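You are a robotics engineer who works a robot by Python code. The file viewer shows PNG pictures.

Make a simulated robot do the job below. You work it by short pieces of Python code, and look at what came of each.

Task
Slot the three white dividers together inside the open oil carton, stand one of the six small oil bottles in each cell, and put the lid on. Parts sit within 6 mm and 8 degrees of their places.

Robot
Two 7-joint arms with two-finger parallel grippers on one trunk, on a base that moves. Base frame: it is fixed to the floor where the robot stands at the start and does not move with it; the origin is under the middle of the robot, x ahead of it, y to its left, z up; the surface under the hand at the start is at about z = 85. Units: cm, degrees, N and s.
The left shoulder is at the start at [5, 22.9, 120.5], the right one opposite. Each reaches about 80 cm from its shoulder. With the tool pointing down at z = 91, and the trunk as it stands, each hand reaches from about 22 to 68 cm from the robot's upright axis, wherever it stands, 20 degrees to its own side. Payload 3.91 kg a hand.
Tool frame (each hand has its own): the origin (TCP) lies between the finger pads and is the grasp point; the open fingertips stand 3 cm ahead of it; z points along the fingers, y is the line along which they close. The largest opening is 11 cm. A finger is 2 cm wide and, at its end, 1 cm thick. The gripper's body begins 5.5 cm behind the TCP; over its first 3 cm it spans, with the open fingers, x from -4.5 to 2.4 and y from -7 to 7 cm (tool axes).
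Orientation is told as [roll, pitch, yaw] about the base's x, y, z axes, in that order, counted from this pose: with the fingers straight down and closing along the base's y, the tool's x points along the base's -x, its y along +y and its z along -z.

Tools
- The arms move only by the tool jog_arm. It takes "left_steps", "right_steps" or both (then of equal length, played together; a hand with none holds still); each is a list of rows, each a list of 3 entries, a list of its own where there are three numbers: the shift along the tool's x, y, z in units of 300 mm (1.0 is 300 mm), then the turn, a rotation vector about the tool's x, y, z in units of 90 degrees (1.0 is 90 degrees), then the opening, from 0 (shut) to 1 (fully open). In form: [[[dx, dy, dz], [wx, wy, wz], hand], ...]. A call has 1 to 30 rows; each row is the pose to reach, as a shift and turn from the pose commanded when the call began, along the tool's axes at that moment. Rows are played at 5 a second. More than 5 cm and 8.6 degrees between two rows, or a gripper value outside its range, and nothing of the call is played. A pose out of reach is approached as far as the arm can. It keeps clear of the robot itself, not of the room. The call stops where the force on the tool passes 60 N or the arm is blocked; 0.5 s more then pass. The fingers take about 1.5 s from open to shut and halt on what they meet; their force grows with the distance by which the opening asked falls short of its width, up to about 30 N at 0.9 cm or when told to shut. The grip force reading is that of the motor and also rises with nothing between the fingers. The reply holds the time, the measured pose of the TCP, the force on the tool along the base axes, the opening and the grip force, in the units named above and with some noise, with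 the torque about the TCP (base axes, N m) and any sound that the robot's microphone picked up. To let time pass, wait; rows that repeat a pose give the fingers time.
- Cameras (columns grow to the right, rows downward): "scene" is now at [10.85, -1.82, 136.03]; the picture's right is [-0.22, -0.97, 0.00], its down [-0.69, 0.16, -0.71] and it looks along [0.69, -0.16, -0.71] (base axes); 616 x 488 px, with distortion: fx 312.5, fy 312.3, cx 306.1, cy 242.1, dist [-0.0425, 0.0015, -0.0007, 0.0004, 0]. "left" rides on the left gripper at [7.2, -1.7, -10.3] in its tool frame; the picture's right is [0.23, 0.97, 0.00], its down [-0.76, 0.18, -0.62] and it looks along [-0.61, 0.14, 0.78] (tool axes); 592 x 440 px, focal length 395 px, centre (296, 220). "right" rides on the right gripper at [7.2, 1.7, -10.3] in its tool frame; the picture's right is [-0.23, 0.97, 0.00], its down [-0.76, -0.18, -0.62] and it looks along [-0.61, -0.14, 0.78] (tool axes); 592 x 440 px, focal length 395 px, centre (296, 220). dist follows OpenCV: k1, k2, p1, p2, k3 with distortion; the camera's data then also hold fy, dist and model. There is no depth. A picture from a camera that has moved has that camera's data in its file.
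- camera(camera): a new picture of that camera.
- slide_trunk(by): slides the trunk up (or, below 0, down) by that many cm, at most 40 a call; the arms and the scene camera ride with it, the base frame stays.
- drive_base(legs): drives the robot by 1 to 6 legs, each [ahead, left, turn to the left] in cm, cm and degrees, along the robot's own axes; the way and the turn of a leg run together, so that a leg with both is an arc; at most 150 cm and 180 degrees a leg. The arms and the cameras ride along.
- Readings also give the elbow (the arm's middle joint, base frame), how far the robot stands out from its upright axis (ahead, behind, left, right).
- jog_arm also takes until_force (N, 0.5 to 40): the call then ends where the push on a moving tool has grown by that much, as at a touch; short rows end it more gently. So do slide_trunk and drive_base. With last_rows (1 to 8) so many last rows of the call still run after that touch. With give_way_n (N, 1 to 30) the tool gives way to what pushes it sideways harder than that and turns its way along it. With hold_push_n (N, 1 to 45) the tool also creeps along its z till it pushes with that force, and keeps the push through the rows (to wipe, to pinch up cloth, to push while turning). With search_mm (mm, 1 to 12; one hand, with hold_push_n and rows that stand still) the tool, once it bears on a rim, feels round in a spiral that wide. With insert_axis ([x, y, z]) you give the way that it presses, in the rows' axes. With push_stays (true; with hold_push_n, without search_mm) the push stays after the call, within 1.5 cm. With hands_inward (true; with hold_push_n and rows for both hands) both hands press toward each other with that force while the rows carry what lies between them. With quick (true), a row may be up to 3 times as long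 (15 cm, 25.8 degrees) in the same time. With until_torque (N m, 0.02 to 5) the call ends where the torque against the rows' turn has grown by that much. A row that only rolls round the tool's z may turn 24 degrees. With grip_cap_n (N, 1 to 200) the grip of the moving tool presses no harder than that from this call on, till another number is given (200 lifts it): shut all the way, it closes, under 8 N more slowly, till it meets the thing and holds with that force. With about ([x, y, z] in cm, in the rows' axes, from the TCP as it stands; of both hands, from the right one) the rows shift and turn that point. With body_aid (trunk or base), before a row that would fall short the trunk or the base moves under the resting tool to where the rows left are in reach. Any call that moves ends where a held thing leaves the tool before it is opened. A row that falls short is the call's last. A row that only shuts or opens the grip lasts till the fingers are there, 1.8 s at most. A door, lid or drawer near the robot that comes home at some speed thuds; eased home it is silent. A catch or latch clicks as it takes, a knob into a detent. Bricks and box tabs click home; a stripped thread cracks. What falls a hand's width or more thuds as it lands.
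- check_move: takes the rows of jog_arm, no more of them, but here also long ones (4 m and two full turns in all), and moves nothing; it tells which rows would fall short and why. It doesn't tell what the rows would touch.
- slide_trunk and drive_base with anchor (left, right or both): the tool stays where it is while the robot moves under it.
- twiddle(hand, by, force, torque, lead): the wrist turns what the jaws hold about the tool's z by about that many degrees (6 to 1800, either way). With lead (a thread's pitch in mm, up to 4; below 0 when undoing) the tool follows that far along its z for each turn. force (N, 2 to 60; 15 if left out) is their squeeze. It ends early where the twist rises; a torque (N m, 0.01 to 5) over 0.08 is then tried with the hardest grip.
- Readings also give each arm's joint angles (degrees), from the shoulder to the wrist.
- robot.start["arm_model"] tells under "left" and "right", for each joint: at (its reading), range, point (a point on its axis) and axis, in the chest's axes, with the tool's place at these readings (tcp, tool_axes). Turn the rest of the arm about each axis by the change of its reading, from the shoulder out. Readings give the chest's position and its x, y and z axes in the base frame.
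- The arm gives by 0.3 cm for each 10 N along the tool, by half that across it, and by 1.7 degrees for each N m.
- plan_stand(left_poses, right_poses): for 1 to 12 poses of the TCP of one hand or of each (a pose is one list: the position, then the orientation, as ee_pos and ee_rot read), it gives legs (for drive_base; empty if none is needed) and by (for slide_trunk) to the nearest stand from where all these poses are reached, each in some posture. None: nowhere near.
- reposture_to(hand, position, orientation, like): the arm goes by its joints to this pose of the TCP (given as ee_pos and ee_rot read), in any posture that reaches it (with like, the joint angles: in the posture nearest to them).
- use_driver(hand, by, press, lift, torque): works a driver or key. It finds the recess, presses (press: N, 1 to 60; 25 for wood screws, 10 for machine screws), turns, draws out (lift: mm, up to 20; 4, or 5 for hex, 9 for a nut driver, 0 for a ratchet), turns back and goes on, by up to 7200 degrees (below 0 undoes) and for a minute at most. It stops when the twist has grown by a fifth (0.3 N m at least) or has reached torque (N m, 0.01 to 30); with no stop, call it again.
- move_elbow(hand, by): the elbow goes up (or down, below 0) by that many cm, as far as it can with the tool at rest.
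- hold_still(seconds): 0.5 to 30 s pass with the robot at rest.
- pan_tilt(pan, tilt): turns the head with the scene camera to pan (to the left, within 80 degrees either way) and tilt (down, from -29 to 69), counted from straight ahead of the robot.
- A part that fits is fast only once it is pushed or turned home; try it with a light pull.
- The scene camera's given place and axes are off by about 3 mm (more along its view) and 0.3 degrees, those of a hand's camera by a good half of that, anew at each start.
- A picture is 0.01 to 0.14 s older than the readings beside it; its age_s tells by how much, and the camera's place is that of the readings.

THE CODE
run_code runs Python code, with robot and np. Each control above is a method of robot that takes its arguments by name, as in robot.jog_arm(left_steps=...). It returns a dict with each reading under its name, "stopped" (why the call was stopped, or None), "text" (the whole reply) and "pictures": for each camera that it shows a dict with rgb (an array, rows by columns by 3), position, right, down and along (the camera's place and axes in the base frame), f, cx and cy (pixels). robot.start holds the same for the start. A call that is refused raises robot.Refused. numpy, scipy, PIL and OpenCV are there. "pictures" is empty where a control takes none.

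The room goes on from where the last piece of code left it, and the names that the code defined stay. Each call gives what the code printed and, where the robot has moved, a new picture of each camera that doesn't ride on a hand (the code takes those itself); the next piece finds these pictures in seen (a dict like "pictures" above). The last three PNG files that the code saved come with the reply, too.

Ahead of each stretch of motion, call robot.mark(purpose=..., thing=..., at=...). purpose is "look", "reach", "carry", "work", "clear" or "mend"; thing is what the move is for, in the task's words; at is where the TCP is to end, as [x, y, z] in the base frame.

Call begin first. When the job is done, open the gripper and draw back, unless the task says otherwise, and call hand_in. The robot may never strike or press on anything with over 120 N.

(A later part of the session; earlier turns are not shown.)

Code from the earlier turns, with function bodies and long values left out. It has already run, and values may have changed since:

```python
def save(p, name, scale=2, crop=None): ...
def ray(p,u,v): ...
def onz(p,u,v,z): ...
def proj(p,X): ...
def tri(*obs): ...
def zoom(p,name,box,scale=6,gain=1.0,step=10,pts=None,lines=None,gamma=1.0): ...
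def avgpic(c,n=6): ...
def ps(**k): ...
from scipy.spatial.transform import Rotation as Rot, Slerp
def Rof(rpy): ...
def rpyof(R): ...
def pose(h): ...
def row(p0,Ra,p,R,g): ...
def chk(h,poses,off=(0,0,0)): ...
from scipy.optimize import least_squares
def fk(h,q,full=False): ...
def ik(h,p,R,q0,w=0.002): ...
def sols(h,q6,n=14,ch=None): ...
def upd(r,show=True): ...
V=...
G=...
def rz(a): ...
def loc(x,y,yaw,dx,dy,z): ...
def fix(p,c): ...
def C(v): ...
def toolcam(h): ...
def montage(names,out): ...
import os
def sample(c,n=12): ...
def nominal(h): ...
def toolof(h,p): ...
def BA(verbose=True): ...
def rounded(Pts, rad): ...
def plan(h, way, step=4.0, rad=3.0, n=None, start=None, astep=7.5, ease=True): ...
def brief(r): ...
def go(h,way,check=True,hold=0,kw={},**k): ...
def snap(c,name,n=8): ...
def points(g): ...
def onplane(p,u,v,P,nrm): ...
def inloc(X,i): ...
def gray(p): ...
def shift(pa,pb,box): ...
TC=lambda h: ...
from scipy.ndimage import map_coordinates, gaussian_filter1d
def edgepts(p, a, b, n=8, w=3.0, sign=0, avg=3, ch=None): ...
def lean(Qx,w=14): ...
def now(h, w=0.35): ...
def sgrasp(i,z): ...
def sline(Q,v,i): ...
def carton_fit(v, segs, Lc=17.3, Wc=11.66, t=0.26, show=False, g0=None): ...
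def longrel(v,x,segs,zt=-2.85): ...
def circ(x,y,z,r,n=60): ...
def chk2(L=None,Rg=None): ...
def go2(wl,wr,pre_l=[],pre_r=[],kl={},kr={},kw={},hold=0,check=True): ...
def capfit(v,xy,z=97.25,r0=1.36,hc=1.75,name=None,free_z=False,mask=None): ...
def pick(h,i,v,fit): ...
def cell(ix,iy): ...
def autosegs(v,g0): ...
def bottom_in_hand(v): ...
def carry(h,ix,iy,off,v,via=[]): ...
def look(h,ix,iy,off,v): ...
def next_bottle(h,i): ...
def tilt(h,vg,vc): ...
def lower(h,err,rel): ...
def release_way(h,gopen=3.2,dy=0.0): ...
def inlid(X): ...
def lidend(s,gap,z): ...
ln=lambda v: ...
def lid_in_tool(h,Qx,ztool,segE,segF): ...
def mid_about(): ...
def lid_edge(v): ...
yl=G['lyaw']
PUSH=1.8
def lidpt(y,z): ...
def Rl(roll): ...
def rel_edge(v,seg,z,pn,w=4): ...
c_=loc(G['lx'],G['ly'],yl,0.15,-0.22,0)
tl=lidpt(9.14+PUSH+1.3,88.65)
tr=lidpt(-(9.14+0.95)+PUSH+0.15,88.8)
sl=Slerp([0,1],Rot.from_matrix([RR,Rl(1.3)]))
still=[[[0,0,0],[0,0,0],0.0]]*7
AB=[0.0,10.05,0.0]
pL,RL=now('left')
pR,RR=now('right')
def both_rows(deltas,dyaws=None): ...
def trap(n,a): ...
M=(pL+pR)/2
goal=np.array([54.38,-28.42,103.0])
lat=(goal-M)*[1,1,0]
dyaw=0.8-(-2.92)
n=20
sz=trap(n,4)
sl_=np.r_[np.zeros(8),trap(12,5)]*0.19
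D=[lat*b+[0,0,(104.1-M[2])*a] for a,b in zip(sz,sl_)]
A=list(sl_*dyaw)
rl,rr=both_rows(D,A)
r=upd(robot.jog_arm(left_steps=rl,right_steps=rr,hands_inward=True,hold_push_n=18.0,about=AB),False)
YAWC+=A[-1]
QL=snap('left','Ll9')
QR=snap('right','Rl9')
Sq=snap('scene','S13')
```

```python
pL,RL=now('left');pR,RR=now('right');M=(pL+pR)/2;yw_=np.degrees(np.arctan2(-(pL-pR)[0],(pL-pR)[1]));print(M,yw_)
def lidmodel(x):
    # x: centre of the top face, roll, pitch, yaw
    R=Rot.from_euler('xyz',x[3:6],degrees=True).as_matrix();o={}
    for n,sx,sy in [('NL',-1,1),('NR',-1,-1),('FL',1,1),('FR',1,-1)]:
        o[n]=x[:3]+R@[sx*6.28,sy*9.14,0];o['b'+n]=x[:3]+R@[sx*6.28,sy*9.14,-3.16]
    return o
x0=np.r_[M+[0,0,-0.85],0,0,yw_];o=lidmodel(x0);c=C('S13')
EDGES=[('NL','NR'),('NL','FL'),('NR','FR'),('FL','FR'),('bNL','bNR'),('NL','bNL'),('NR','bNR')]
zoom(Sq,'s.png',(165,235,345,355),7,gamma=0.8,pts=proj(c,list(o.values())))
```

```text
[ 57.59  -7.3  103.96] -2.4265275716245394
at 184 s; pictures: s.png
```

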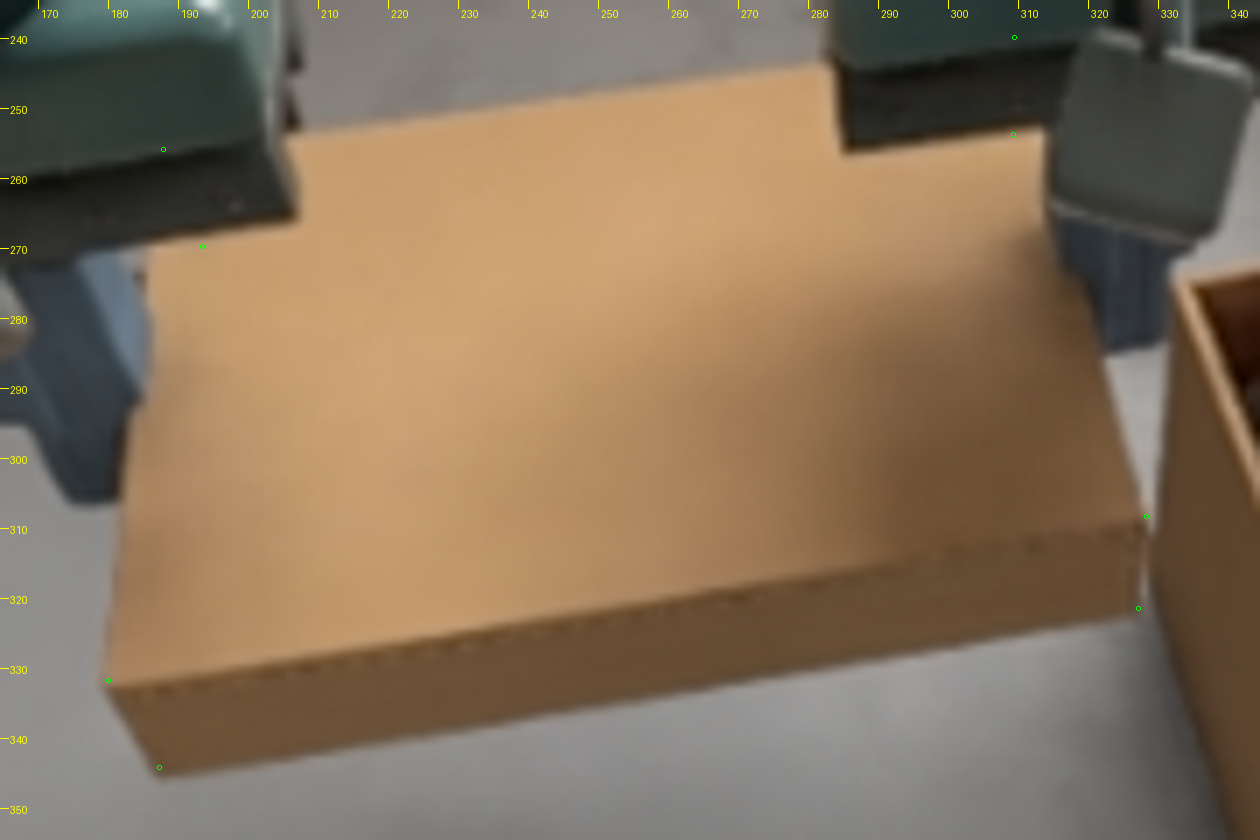

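```python
lat=(goal-M)*[1,1,0];dyaw=0.8-yw_
s=trap(29,6);s=np.r_[s,1];sz=np.r_[np.zeros(23),trap(7,2)]
D=[lat*b+[0,0,(102.9-M[2])*a] for a,b in zip(sz,s)];A=list(s*dyaw)
rl,rr=both_rows(D,A)
r=upd(robot.jog_arm(left_steps=rl,right_steps=rr,hands_inward=True,hold_push_n=18.0,about=AB),False);brief(r);YAWC+=A[-1]
pL,RL=now('left');pR,RR=now('right');M=(pL+pR)/2;yw_=np.degrees(np.arctan2(-(pL-pR)[0],(pL-pR)[1]));print(M,yw_)
QL=snap('left','Ll10');QR=snap('right','Rl10');Sq=snap('scene','S14',12)
for v in('Ll10','Rl10'): print(v,lid_edge(v))
o=lidmodel(np.r_[M+[0,0,-0.85],0,0,yw_]);c=C('S14')
def cartonmodel(x):
    o={}
    for n,sx,sy in [('NL',-1,1),('NR',-1,-1),('FL',1,1),('FR',1,-1)]:
        o[n]=loc(x[0],x[1],x[2],sx*5.83,sy*8.65,98.08);o['b'+n]=loc(x[0],x[1],x[2],sx*5.83,sy*8.65,84.87)
    return o
cm=cartonmodel([54.36,-28.4,0.8])
zoom(Sq,'s.png',(315,235,505,385),7,gamma=0.7,pts=proj(c,[o[k] for k in('NL','NR','bNL','bNR','bFL','FL')]+[cm[k] for k in('bNL','bNR','bFL','NL','NR')]))
```

```text
{'stopped': None, 'clock': 190.8} ["left joints allow a turn about the tool's z of: [90.0, -270.0]", "right joints allow a turn about the tool's z of: [300.0, -40.0]"]
   left [54.45, -18.46, 102.96] [-0.5, 0.2, 1.1] F [0.5, 17.1, 0.2] M [0.25, -0.02, 0.01] open 0.0 grip 23.5 q [93.4, -4.9, -91.8, 91.3, -86.5, 87.3, -82.8]
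   right [54.67, -38.48, 103.0] [0.2, 0.0, 0.5] F [1.0, -17.6, -0.3] M [-0.28, 0.05, -0.01] open 0.01 grip 23.9 q [84.7, 78.8, -82.7, 126.5, -89.4, 92.1, -133.0]
[ 54.55 -28.44 103.01] 0.7337622134825621
Ll10 [-0.89 -0.9  -0.91 -0.86 -0.88]
Rl10 [0.88 0.88 0.87 0.87 0.85]
at 191 s; pictures: scene, s.png
```

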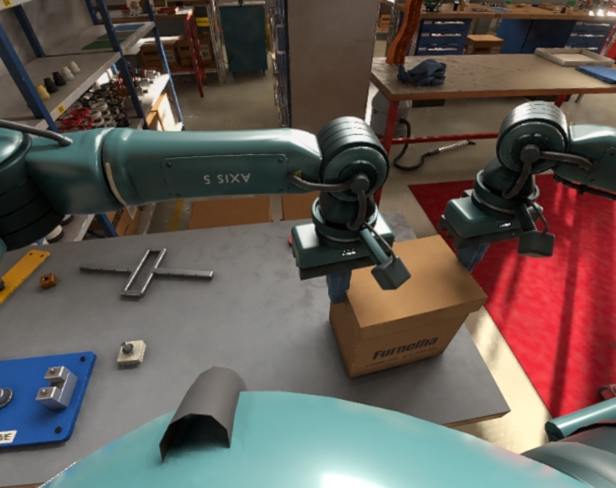

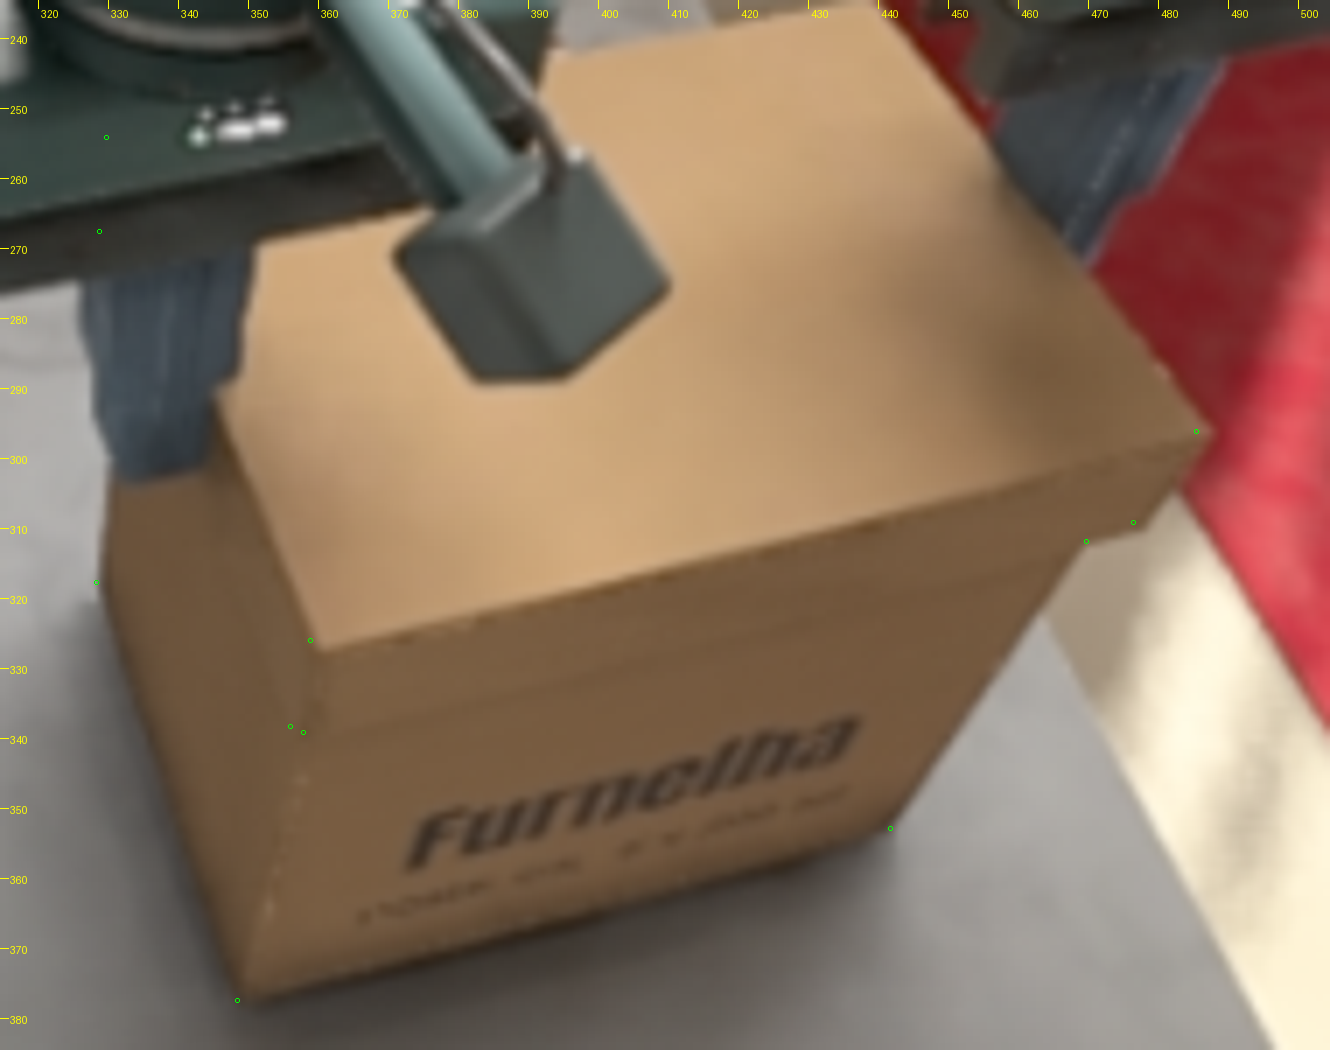

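```python
def ridge(p,a,b,n=8,w=2.5,avg=2):
    a=np.array(a,float);b=np.array(b,float);t=(b-a)/np.linalg.norm(b-a);nr=np.array([-t[1],t[0]]);s=np.arange(-w-3,w+3.01,.1);out=[];g=p['rgb'][...,0]-0.5*p['rgb'][...,2]
    for f in np.linspace(0,1,n):
        c=a+(b-a)*f;pr=sum(map_coordinates(g,[(c+k*t+s[:,None]*nr)[:,1],(c+k*t+s[:,None]*nr)[:,0]],order=3) for k in range(-avg,avg+1))
        m=-gaussian_filter1d(pr,7,order=2);m[np.abs(s)>w]=-1e9;out.append(c+s[np.argmax(m)]*nr)
    return np.array(out)
def linefit(c,model,obs,x0,prior):
    def f(x):
        o=model(x);res=[]
        for (a,b),e in obs:
            A_,B_=proj(c,[o[a],o[b]]);t=(B_-A_)/np.linalg.norm(B_-A_);res.append((e-A_)@[-t[1],t[0]]/0.4)
        return np.r_[np.concatenate(res),(x-x0)/prior]
    s=least_squares(f,x0,loss='soft_l1');return s.x,np.sqrt(np.mean(s.fun**2))*.4
def rimmodel(x): return {n:loc(x[0],x[1],x[2],sx*5.7,sy*8.52,x[3]) for n,sx,sy in [('NL',-1,1),('NR',-1,-1),('FL',1,1),('FR',1,-1)]}
res={}
for v in('S12','S13'):
    c=C(v);x0=np.array([54.33,-28.4,0.8,98.08]);o=rimmodel(x0);obs=[]
    for a,b in(('NL','NR'),('NL','FL'),('NR','FR'),('FL','FR')):
        A_,B_=proj(c,[o[a]*.9+o[b]*.1,o[a]*.1+o[b]*.9]);obs.append(((a,b),ridge(V[v][1],A_,B_)))
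    x,rms=linefit(c,rimmodel,obs,x0,np.array([5,5,5,0.01]));xf,_=linefit(c,rimmodel,obs,x0,np.array([5,5,5,1]))
    sh=shift(V[v][1],Sq,(365,342,445,375));X=np.array([48.5,-28.5,90.]);uv=proj(c,X)[0]+sh
    o_,d_=ray(C('S14'),*uv);dX=onz(C('S14'),*uv,90.)-X
    print(v,'carton',x,round(rms,2),'free z',xf,'shift',sh,'-> in S14 frame',x[:2]+dX[:2]*0.85)
c=C('S14');x0=np.r_[M+[-.1,-.1,-0.85],0,0,yw_];o=lidmodel(x0);obs=[]
for a,b,s0,s1 in(('NL','NR',.05,.9),('NL','FL',.04,.38),('NR','FR',.05,.95),('FL','FR',.62,.95),('NR','bNR',.2,.8),('bNL','bNR',.94,.98)):
    A_,B_=proj(c,[o[a]+(o[b]-o[a])*s0,o[a]+(o[b]-o[a])*s1]);obs.append(((a,b),edgepts(Sq,A_,B_,8 if 'b' not in b else 3,3,0,avg=1)))
for pz in(0.01,0.1,1):
    x,rms=linefit(c,lidmodel,obs,x0,np.array([5,5,pz,.3,.6,5]));print('lid',pz,x,round(rms,2))
zoom(Sq,'s.png',(315,225,505,385),7,gamma=0.7,pts=np.vstack([e for _,e in obs]))
zoom(QL,'a.png',(200,0,592,300),2,step=40,gamma=0.8);zoom(QR,'b.png',(0,0,392,300),2,step=40,gamma=0.8);montage(['a.png','b.png'],'m1.png');os.remove('a.png');os.remove('b.png')
```

```text
S12 carton [ 54.31 -28.39   0.92  98.08] 0.12 free z [ 54.27 -28.36   0.92  98.15] shift [0.06 0.13] -> in S14 frame [ 54.31 -28.39]
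S13 carton [ 54.31 -28.4    0.87  98.08] 0.12 free z [ 54.27 -28.37   0.88  98.15] shift [-0.05 -0.06] -> in S14 frame [ 54.32 -28.39]
lid 0.01 [ 54.36 -28.59 102.17  -0.87  -0.09   0.51] 0.46
lid 0.1 [ 54.18 -28.42 102.48  -0.11   0.16   0.79] 0.39
lid 1 [ 54.13 -28.38 102.57   0.06   0.26   0.87] 0.33
at 191 s; pictures: s.png, m1.png
```

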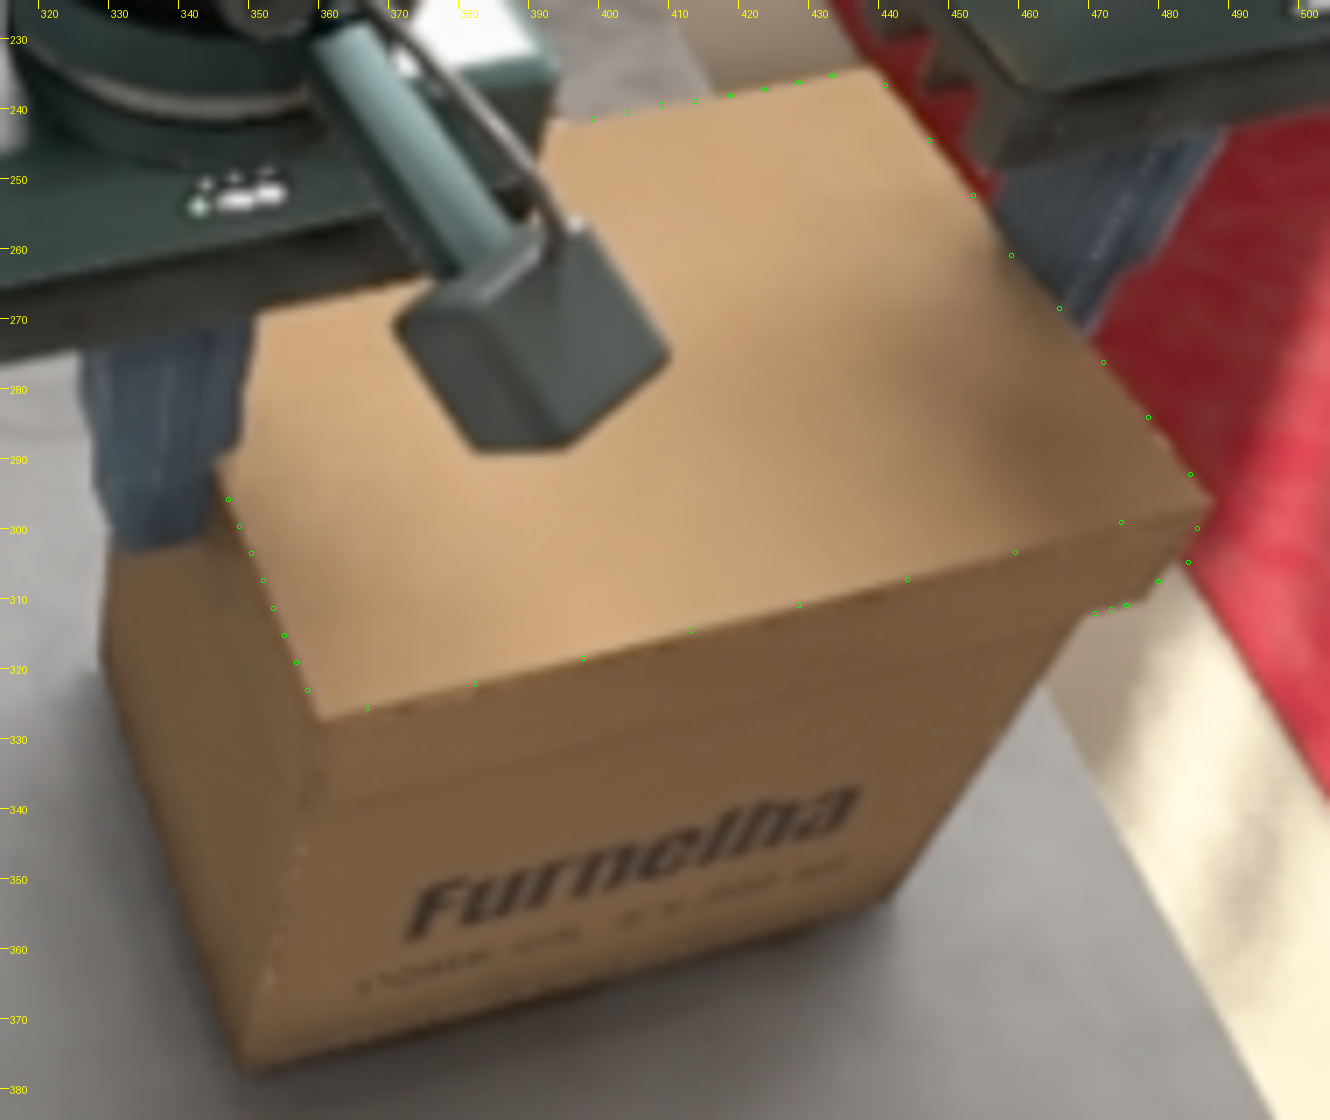

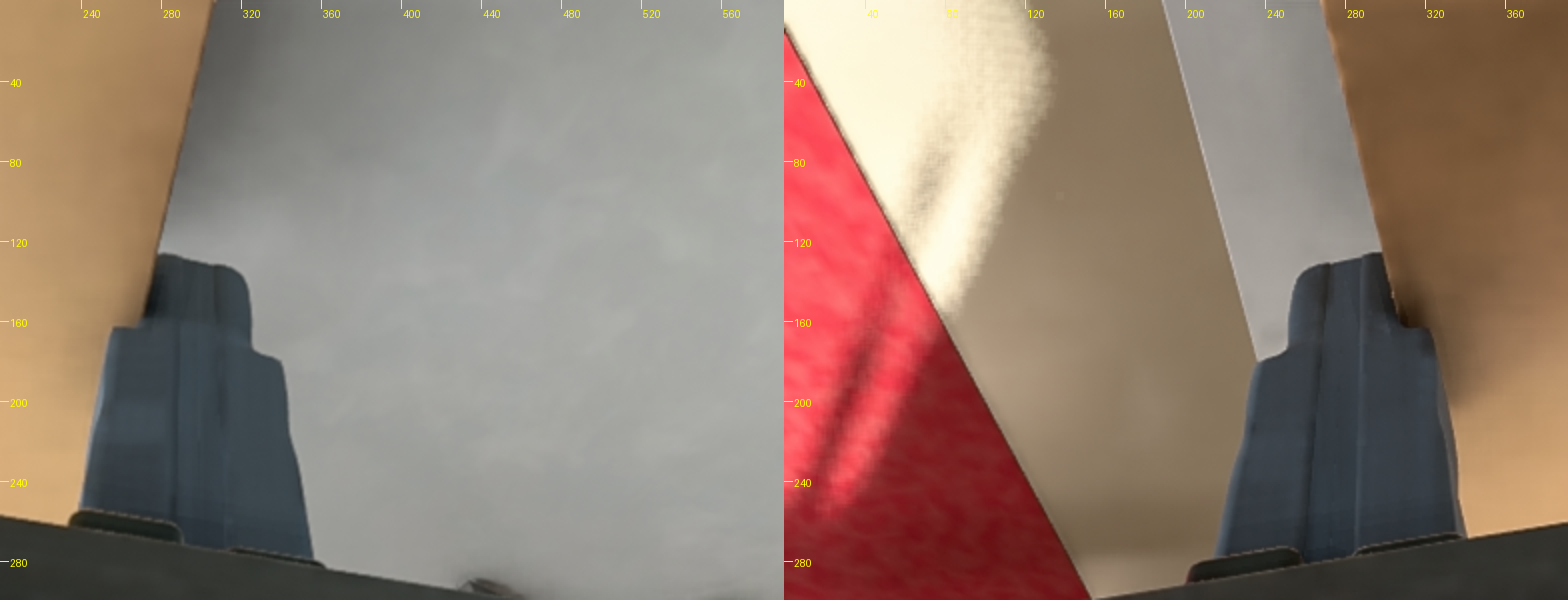

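```python
def tabedge(v,seg):
    h,Qx=V[v];e=edgepts(Qx,*seg,8,4,0);W=np.array([onz(C(v),*uv,84.87) for uv in e]);k=np.polyfit(W[:,0],W[:,1],1);p,R=toolof(h,Qx)
    print(v,'edge y at x=56',np.polyval(k,56).round(3),'slope',np.degrees(k[0]).round(2),'tool',p,rpyof(R));return np.polyval(k,56),p
y5,p5=tabedge('Rl5',((156,5),(220,205)));y10,p10=tabedge('Rl10',((190,5),(233,170)))
print('right TCP y relative to carton centre now',-7.75+(p10[1]-p5[1])-(y10-y5),' (centred is %.2f)'%-(9.15+0.87))
# same lid fit on the table, where its height is known, to see the bias of the fit
c=C('S10');x0=np.array([58.14,-4.37,88.03,0,0,-2.9]);o=lidmodel(x0);obs0=[]
for a,b,s0,s1 in(('NL','NR',.5,.9),('NL','FL',.1,.9),('NR','FR',.1,.9),('FL','FR',.1,.9)):
    A_,B_=proj(c,[o[a]+(o[b]-o[a])*s0,o[a]+(o[b]-o[a])*s1]);obs0.append(((a,b),edgepts(V['S10'][1],A_,B_,8,3,0,avg=1)))
for pz in(0.01,1): print(linefit(c,lidmodel,obs0,x0,np.array([5,5,pz,.01,.01,5])))
c=C('S14');x0=np.r_[M+[-.1,-.1,-0.85],0,0,yw_]
for z in(102.16,102.3,102.45): x0[2]=z;print(z,linefit(c,lidmodel,obs[:4],x0,np.array([5,5,.01,.05,.05,5])))
print(linefit(c,lidmodel,obs[:4],x0,np.array([5,5,1,.05,.3,5])))
```

```text
Rl5 edge y at x=56 -44.563 slope -5.01 tool [ 54.48 -36.21 103.17] [-0.09 -0.04  0.53]
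Rl10 edge y at x=56 -44.367 slope -5.06 tool [ 54.69 -38.37 102.97] [ 0.32 -0.08  0.65]
right TCP y relative to carton centre now -10.108683744761933  (centred is -10.02)
(array([57.92, -4.29, 88.03,  0.  , -0.  , -3.04]), np.float64(0.21756925323356993))
(array([57.79, -4.32, 88.27,  0.  , -0.  , -2.91]), np.float64(0.0871586970783428))
102.16 (array([ 54.39, -28.54, 102.17,  -0.11,  -0.02,   1.05]), np.float64(0.4587783261385145))
102.3 (array([ 54.3 , -28.49, 102.3 ,  -0.05,  -0.01,   0.98]), np.float64(0.3188247022698554))
102.45 (array([ 54.21, -28.43, 102.45,  -0.02,   0.  ,   0.92]), np.float64(0.23104581986574743))
(array([ 54.16, -28.39, 102.53,  -0.  ,   0.18,   0.94]), np.float64(0.2191871331473899))
at 191 s; pictures: none, as the robot has not moved
```

```python
D=[[-0.04,0.08,-z] for z in(0.1,0.3,0.55,0.8,1.0,1.2,1.35,1.45,1.45,1.45,1.45)]
rl,rr=both_rows(D,[0.05]*len(D))
r=upd(robot.jog_arm(left_steps=rl,right_steps=rr,hands_inward=True,hold_push_n=18.0,about=AB),False);brief(r);YAWC+=0.05
pL,RL=now('left');pR,RR=now('right');M2=(pL+pR)/2;print(M2,M2-M)
Sq=snap('scene','S15',12)
def lidfit(v,x0):
    c=C(v);o=lidmodel(x0);obs=[]
    for a,b,s0,s1 in(('NL','NR',.05,.9),('NL','FL',.04,.38),('NR','FR',.05,.95),('FL','FR',.62,.95)):
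        A_,B_=proj(c,[o[a]+(o[b]-o[a])*s0,o[a]+(o[b]-o[a])*s1]);obs.append(((a,b),edgepts(V[v][1],A_,B_,8,3,0,avg=1)))
    print(v,linefit(c,lidmodel,obs,x0,np.array([5,5,1,1,1,5])));return obs
obs=lidfit('S14',np.array([54.3,-28.45,102.3,0,0,.9]));obs=lidfit('S15',np.array([54.27,-28.4,102.3-1.45,0,0,.9]))
zoom(Sq,'s.png',(315,225,505,385),7,gamma=0.7)
```

```text
{'stopped': None, 'clock': 193.3} ["left joints allow a turn about the tool's z of: [90.0, -250.0]", "right joints allow a turn about the tool's z of: [300.0, -40.0]"]
   left [54.31, -18.29, 101.6] [-0.3, 0.1, 1.2] F [0.2, 19.1, 0.0] M [0.26, -0.01, -0.03] open 0.0 grip 23.0 q [92.2, -4.9, -93.3, 91.6, -87.9, 86.1, -82.3]
   right [54.55, -38.47, 101.67] [0.1, -0.1, 0.5] F [0.2, -19.0, -0.5] M [-0.29, -0.01, 0.03] open 0.01 grip 23.2 q [82.9, 78.7, -83.7, 126.7, -91.4, 90.1, -132.8]
[ 54.47 -28.35 101.61] [-0.08  0.08 -1.4 ]
S14 (array([ 54.21, -28.43, 102.45,  -0.24,   0.17,   0.92]), np.float64(0.22333001000246805))
S15 (array([ 54.1 , -28.33, 101.11,  -0.22,   0.12,   0.93]), np.float64(0.39911289908736713))
at 193 s; pictures: scene, s.png
```

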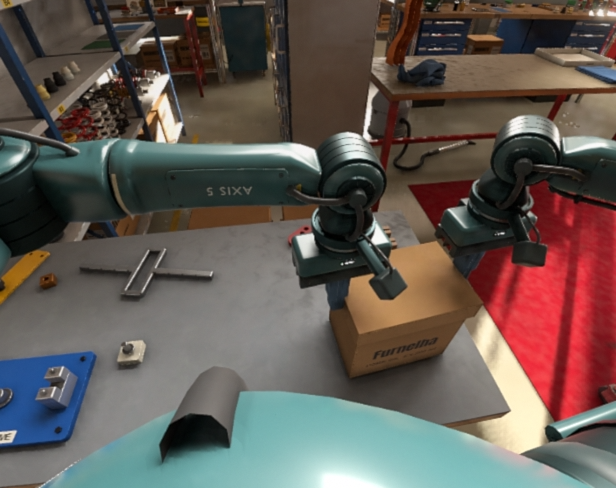

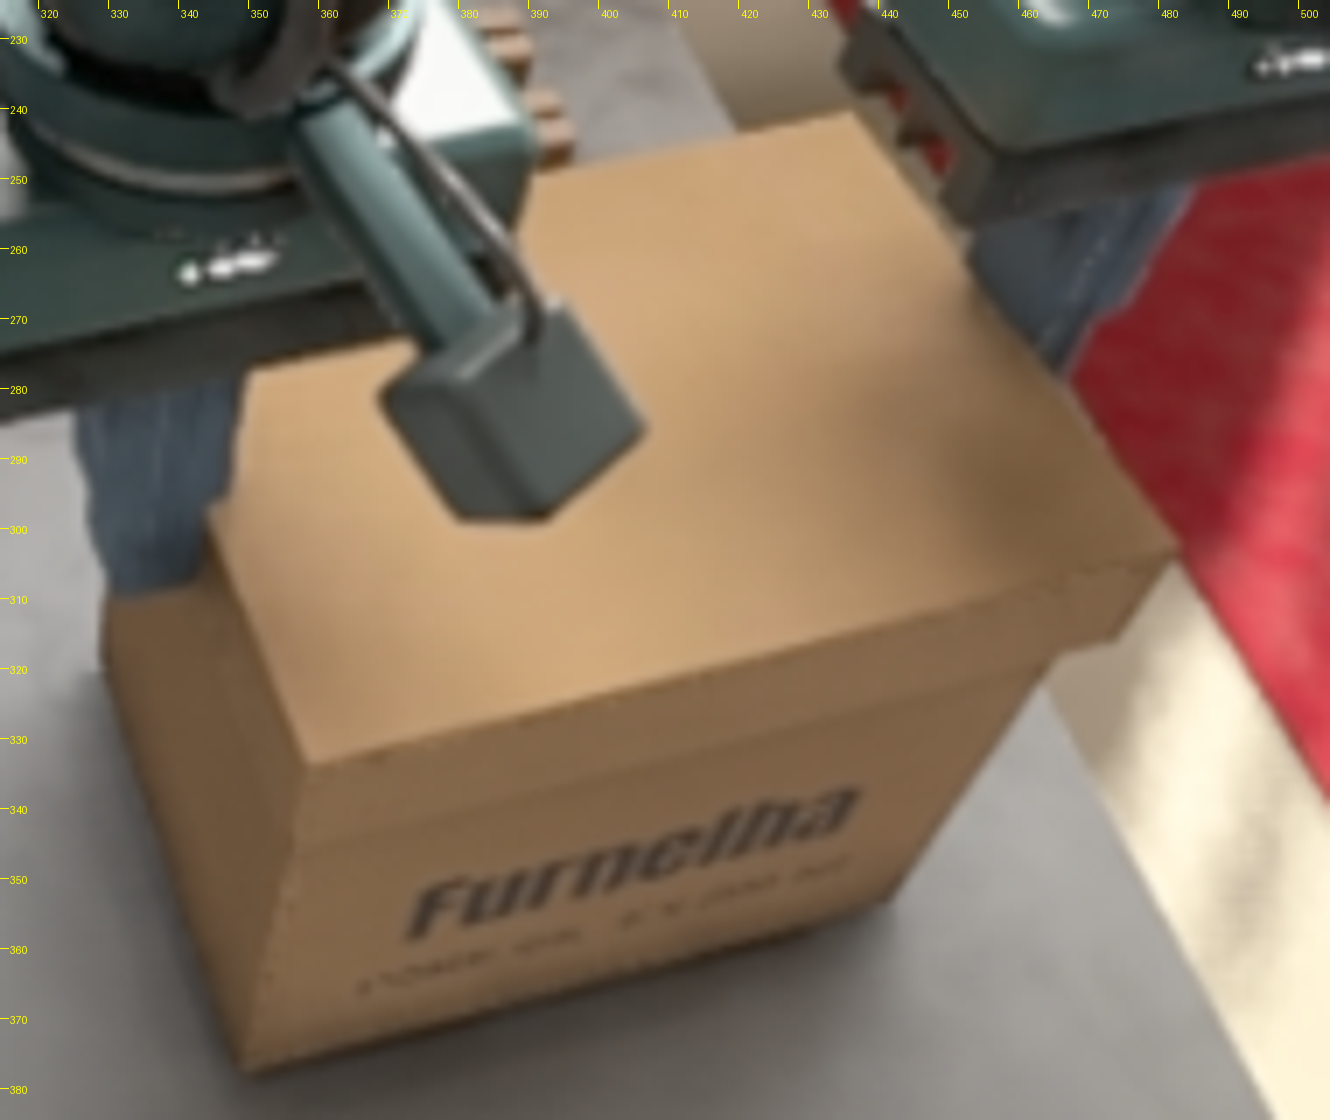

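```python
robot.mark(purpose='work',thing='lid',at=[54.45,-28.37,99.1])
D=[[0,0,-z] for z in(0.2,0.5,0.85,1.2,1.55,1.85,2.1,2.3,2.42,2.54,2.66,2.78,2.9,3.0)]
rl,rr=both_rows(D)
try:
    r=robot.jog_arm(left_steps=rl,right_steps=rr,hands_inward=True,hold_push_n=18.0,about=AB,until_force=6.0)
except robot.Refused as e:
    print('refused',e);rl,rr=both_rows(D[:11]+[D[10]]*3)
    r=robot.jog_arm(left_steps=rl,right_steps=rr,hands_inward=True,hold_push_n=18.0,about=AB)
upd(r,False);brief(r)
pL,RL=now('left');pR,RR=now('right');M3=(pL+pR)/2;print(M3,M3-M)
Sq=snap('scene','S16',12);obs=lidfit('S16',np.array([54.25,-28.38,102.3+(M3-M)[2],0,0,.9]))
zoom(Sq,'s.png',(315,235,505,385),7,gamma=0.7)
```

```text
{'stopped': "stopped in row 13 (left hand): the force on the tool changed by as much as was asked; the commanded pose now lies on the row's line, as far along as the tool got", 'clock': 196.4} ["left joints allow a turn about the tool's z of: [90.0, -250.0]", "right joints allow a turn about the tool's z of: [300.0, -40.0]", "stopped in row 13 (left hand): the force on the tool changed by as much as was asked; the commanded pose now lies on the row's line, as far along as the tool got"]
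   left [54.28, -18.39, 99.04] [-0.3, 0.1, 1.4] F [0.5, 1.5, 1.2] M [0.03, -0.01, 0.0] open 0.0 grip 23.4 q [90.0, -5.1, -95.8, 91.3, -90.1, 84.0, -82.2]
   right [54.68, -38.51, 98.89] [0.0, -0.1, 0.6] F [0.7, -2.2, 1.3] M [-0.03, 0.03, 0.05] open 0.01 grip 23.8 q [79.4, 78.4, -85.5, 126.3, -95.3, 86.5, -132.7]
[ 54.47 -28.39  98.97] [-0.08  0.05 -4.04]
S16 (array([ 54.16, -28.31,  98.48,   0.36,  -0.4 ,   1.17]), np.float64(0.7071703372988742))
at 196 s; pictures: scene, s.png
```

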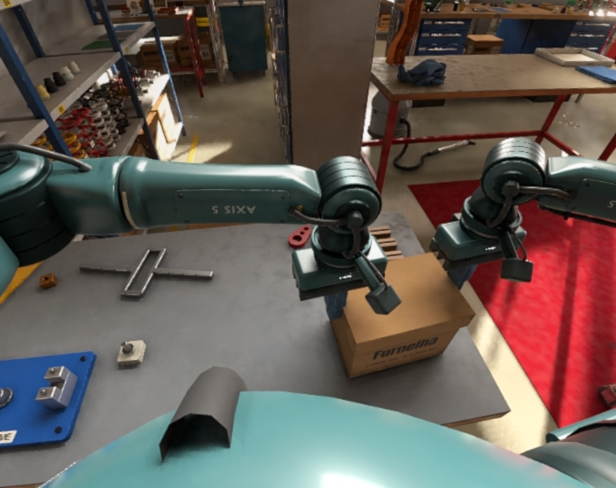

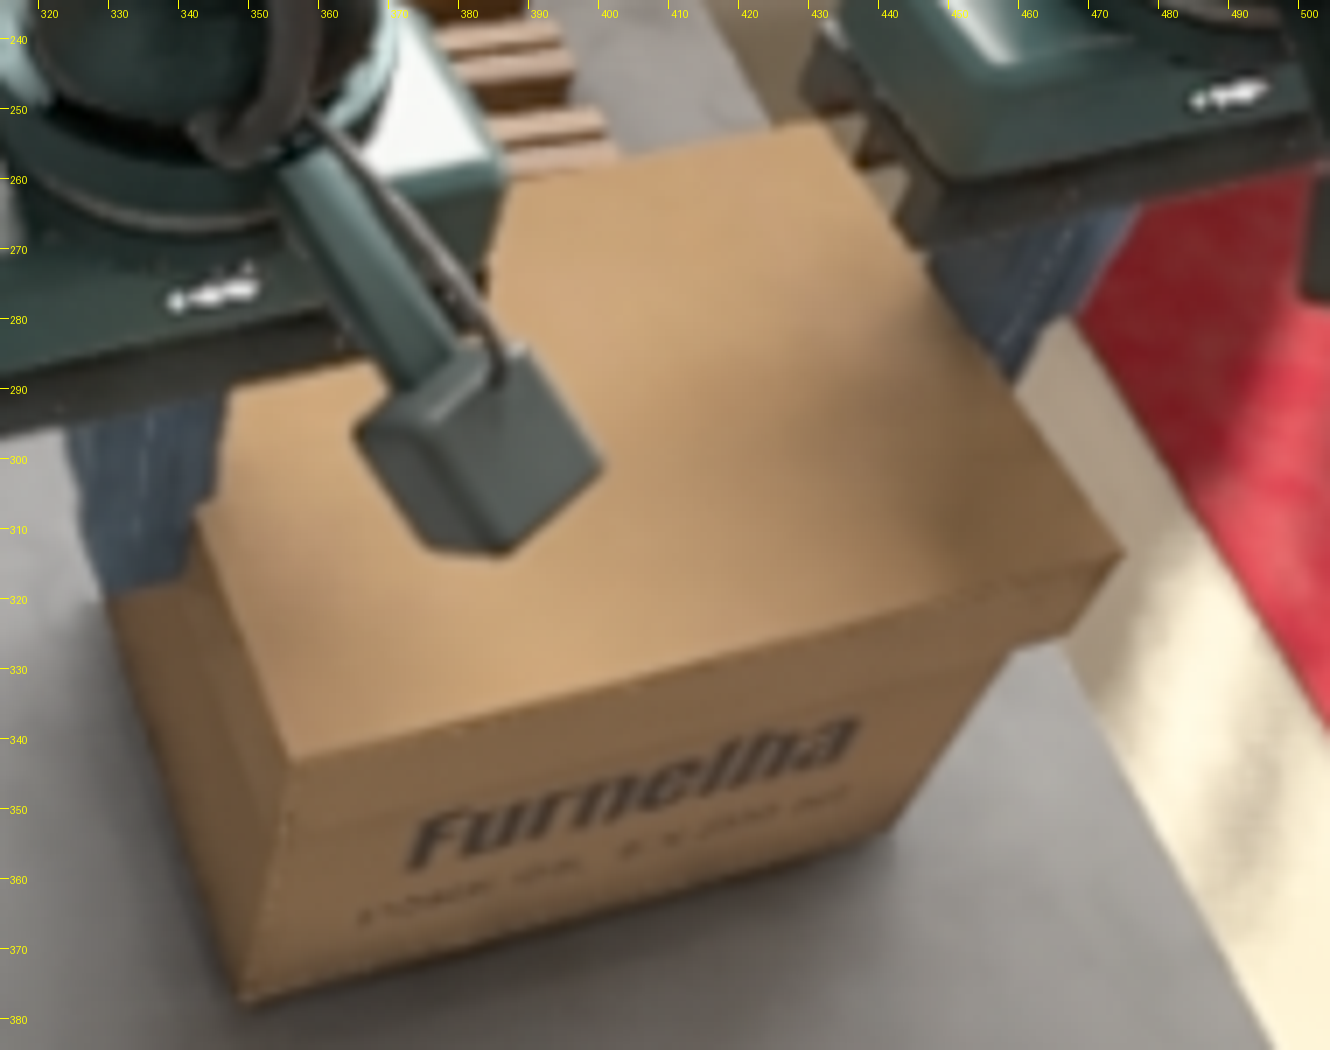

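```python
robot.mark(purpose='clear',thing='lid',at=[52,-46,114])
wl=[(pL+[0,1.8,0.2],RL,0.0),(pL+[0,3,5.5],[0,0,0],0.0),([52,-4,114],[0,0,0],1.0)]
wr=[(pR+[0,-1.8,0.2],RR,0.0),(pR+[0,-3,5.5],[0,0,0],0.0),([54,-49,114],[0,0,0],1.0)]
r=go2(wl,wr,kl=dict(step=2.2,rad=[0.7,2]),kr=dict(step=2.2,rad=[0.7,2]),hold=1)
Sq=snap('scene','S17',12)
c=C('S17');x0=np.array([54.25,-28.38,98.36,0,0,.9]);o=lidmodel(x0);obs=[]
for a,b,s0,s1 in(('NL','NR',.05,.8),('NL','FL',.08,.92),('NR','FR',.08,.92),('FL','FR',.05,.95)):
    A_,B_=proj(c,[o[a]+(o[b]-o[a])*s0,o[a]+(o[b]-o[a])*s1]);obs.append(((a,b),edgepts(Sq,A_,B_,10,3,0,avg=1)))
print(linefit(c,lidmodel,obs,x0,np.array([5,5,1,2,2,5])))
zoom(Sq,'s.png',(315,235,505,385),6,gamma=0.7,pts=proj(c,list(o.values())))
save(snap('left','Lend',3),'l.png',2);save(snap('right','Rend',3),'r.png',2)
```

```text
{'stopped': None, 'clock': 198.9} ["left joints allow a turn about the tool's z of: [90.0, -310.0]", "right joints allow a turn about the tool's z of: [320.0, -20.0]"]
   left [52.09, -4.01, 113.99] [-0.2, -0.1, -0.2] F [-0.3, 0.2, 0.6] M [0.0, 0.02, -0.01] open 11.0 grip 0.0 q [103.1, 21.0, -79.7, 115.7, -72.4, 97.8, -83.1]
   right [54.01, -48.98, 114.08] [0.5, 0.0, 0.0] F [-0.2, 0.3, -0.8] M [0.01, -0.02, -0.01] open 11.01 grip 0.1 q [92.1, 87.3, -69.4, 113.0, -80.1, 110.5, -152.5]
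(array([ 54.09, -28.28,  98.61,   0.25,  -0.27,   1.12]), np.float64(0.5965704935901196))
at 199 s; pictures: scene, s.png, l.png, r.png
```

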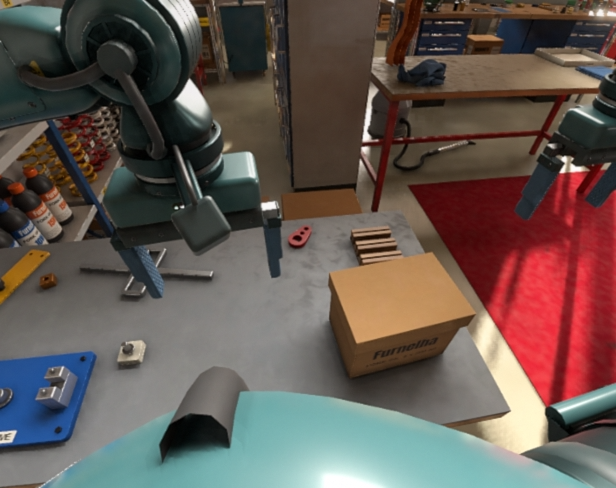

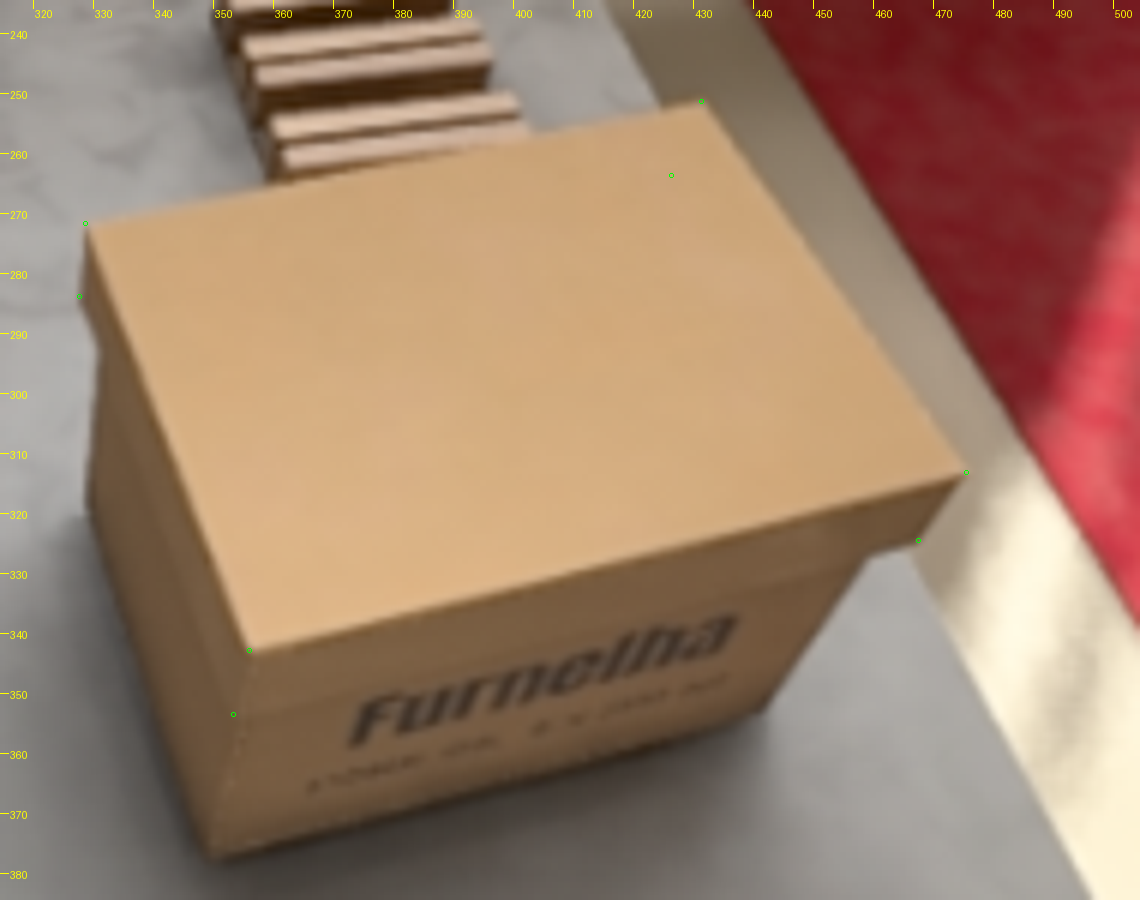

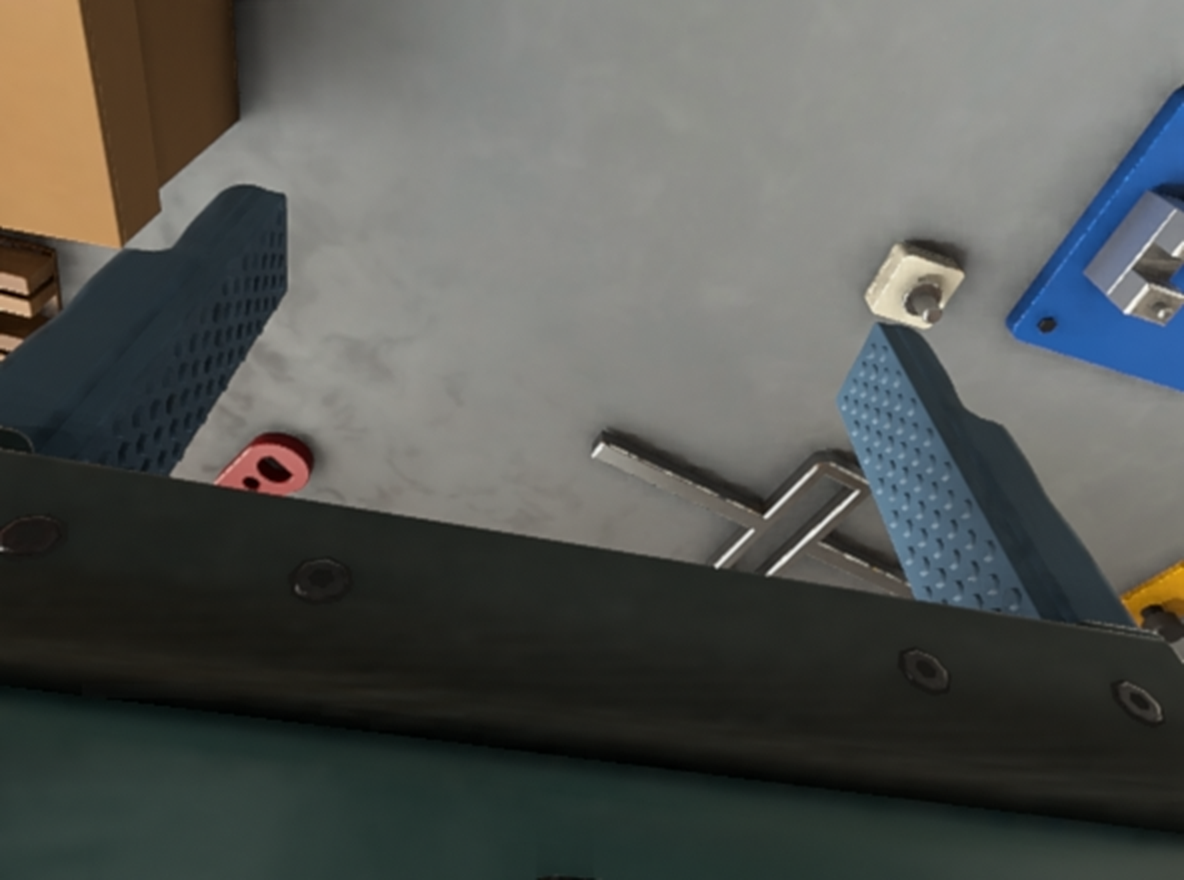

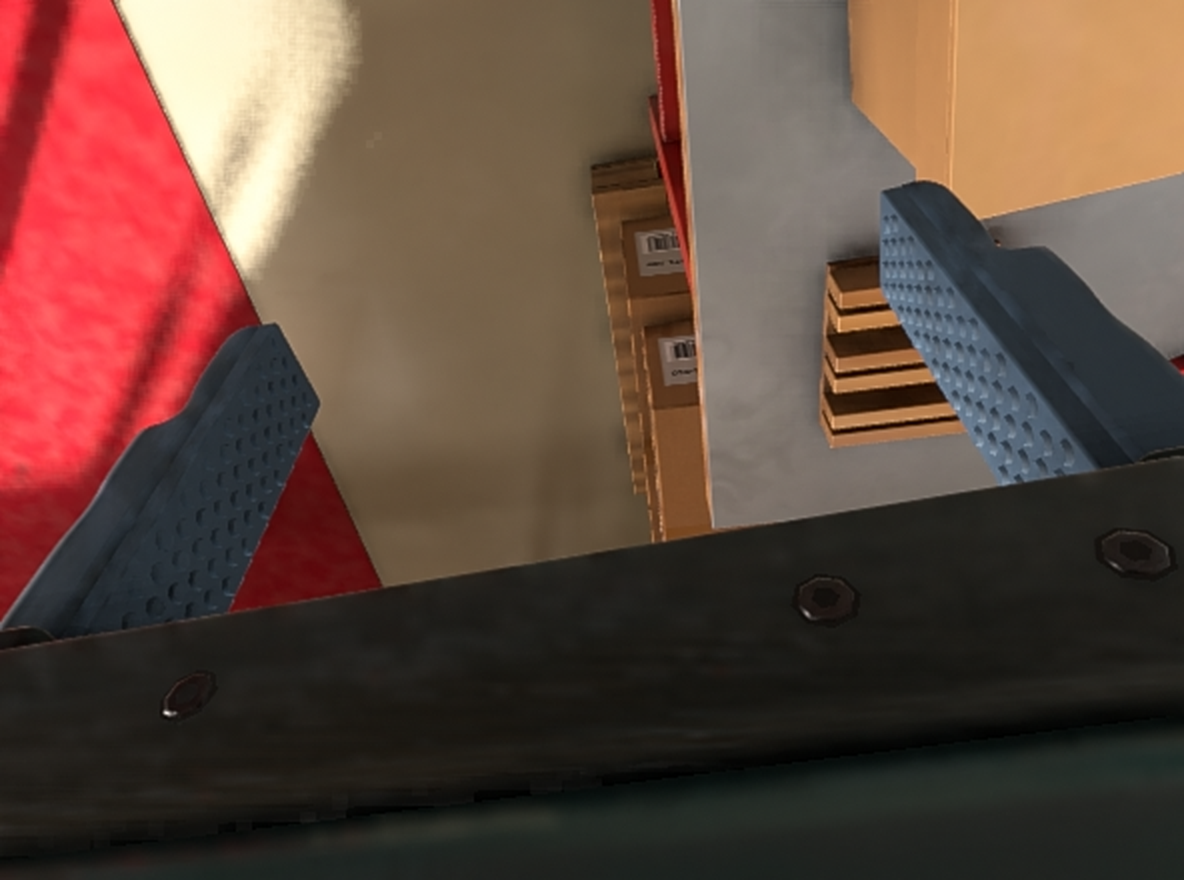

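Request:
hand_in()

```text
Handed in.
```

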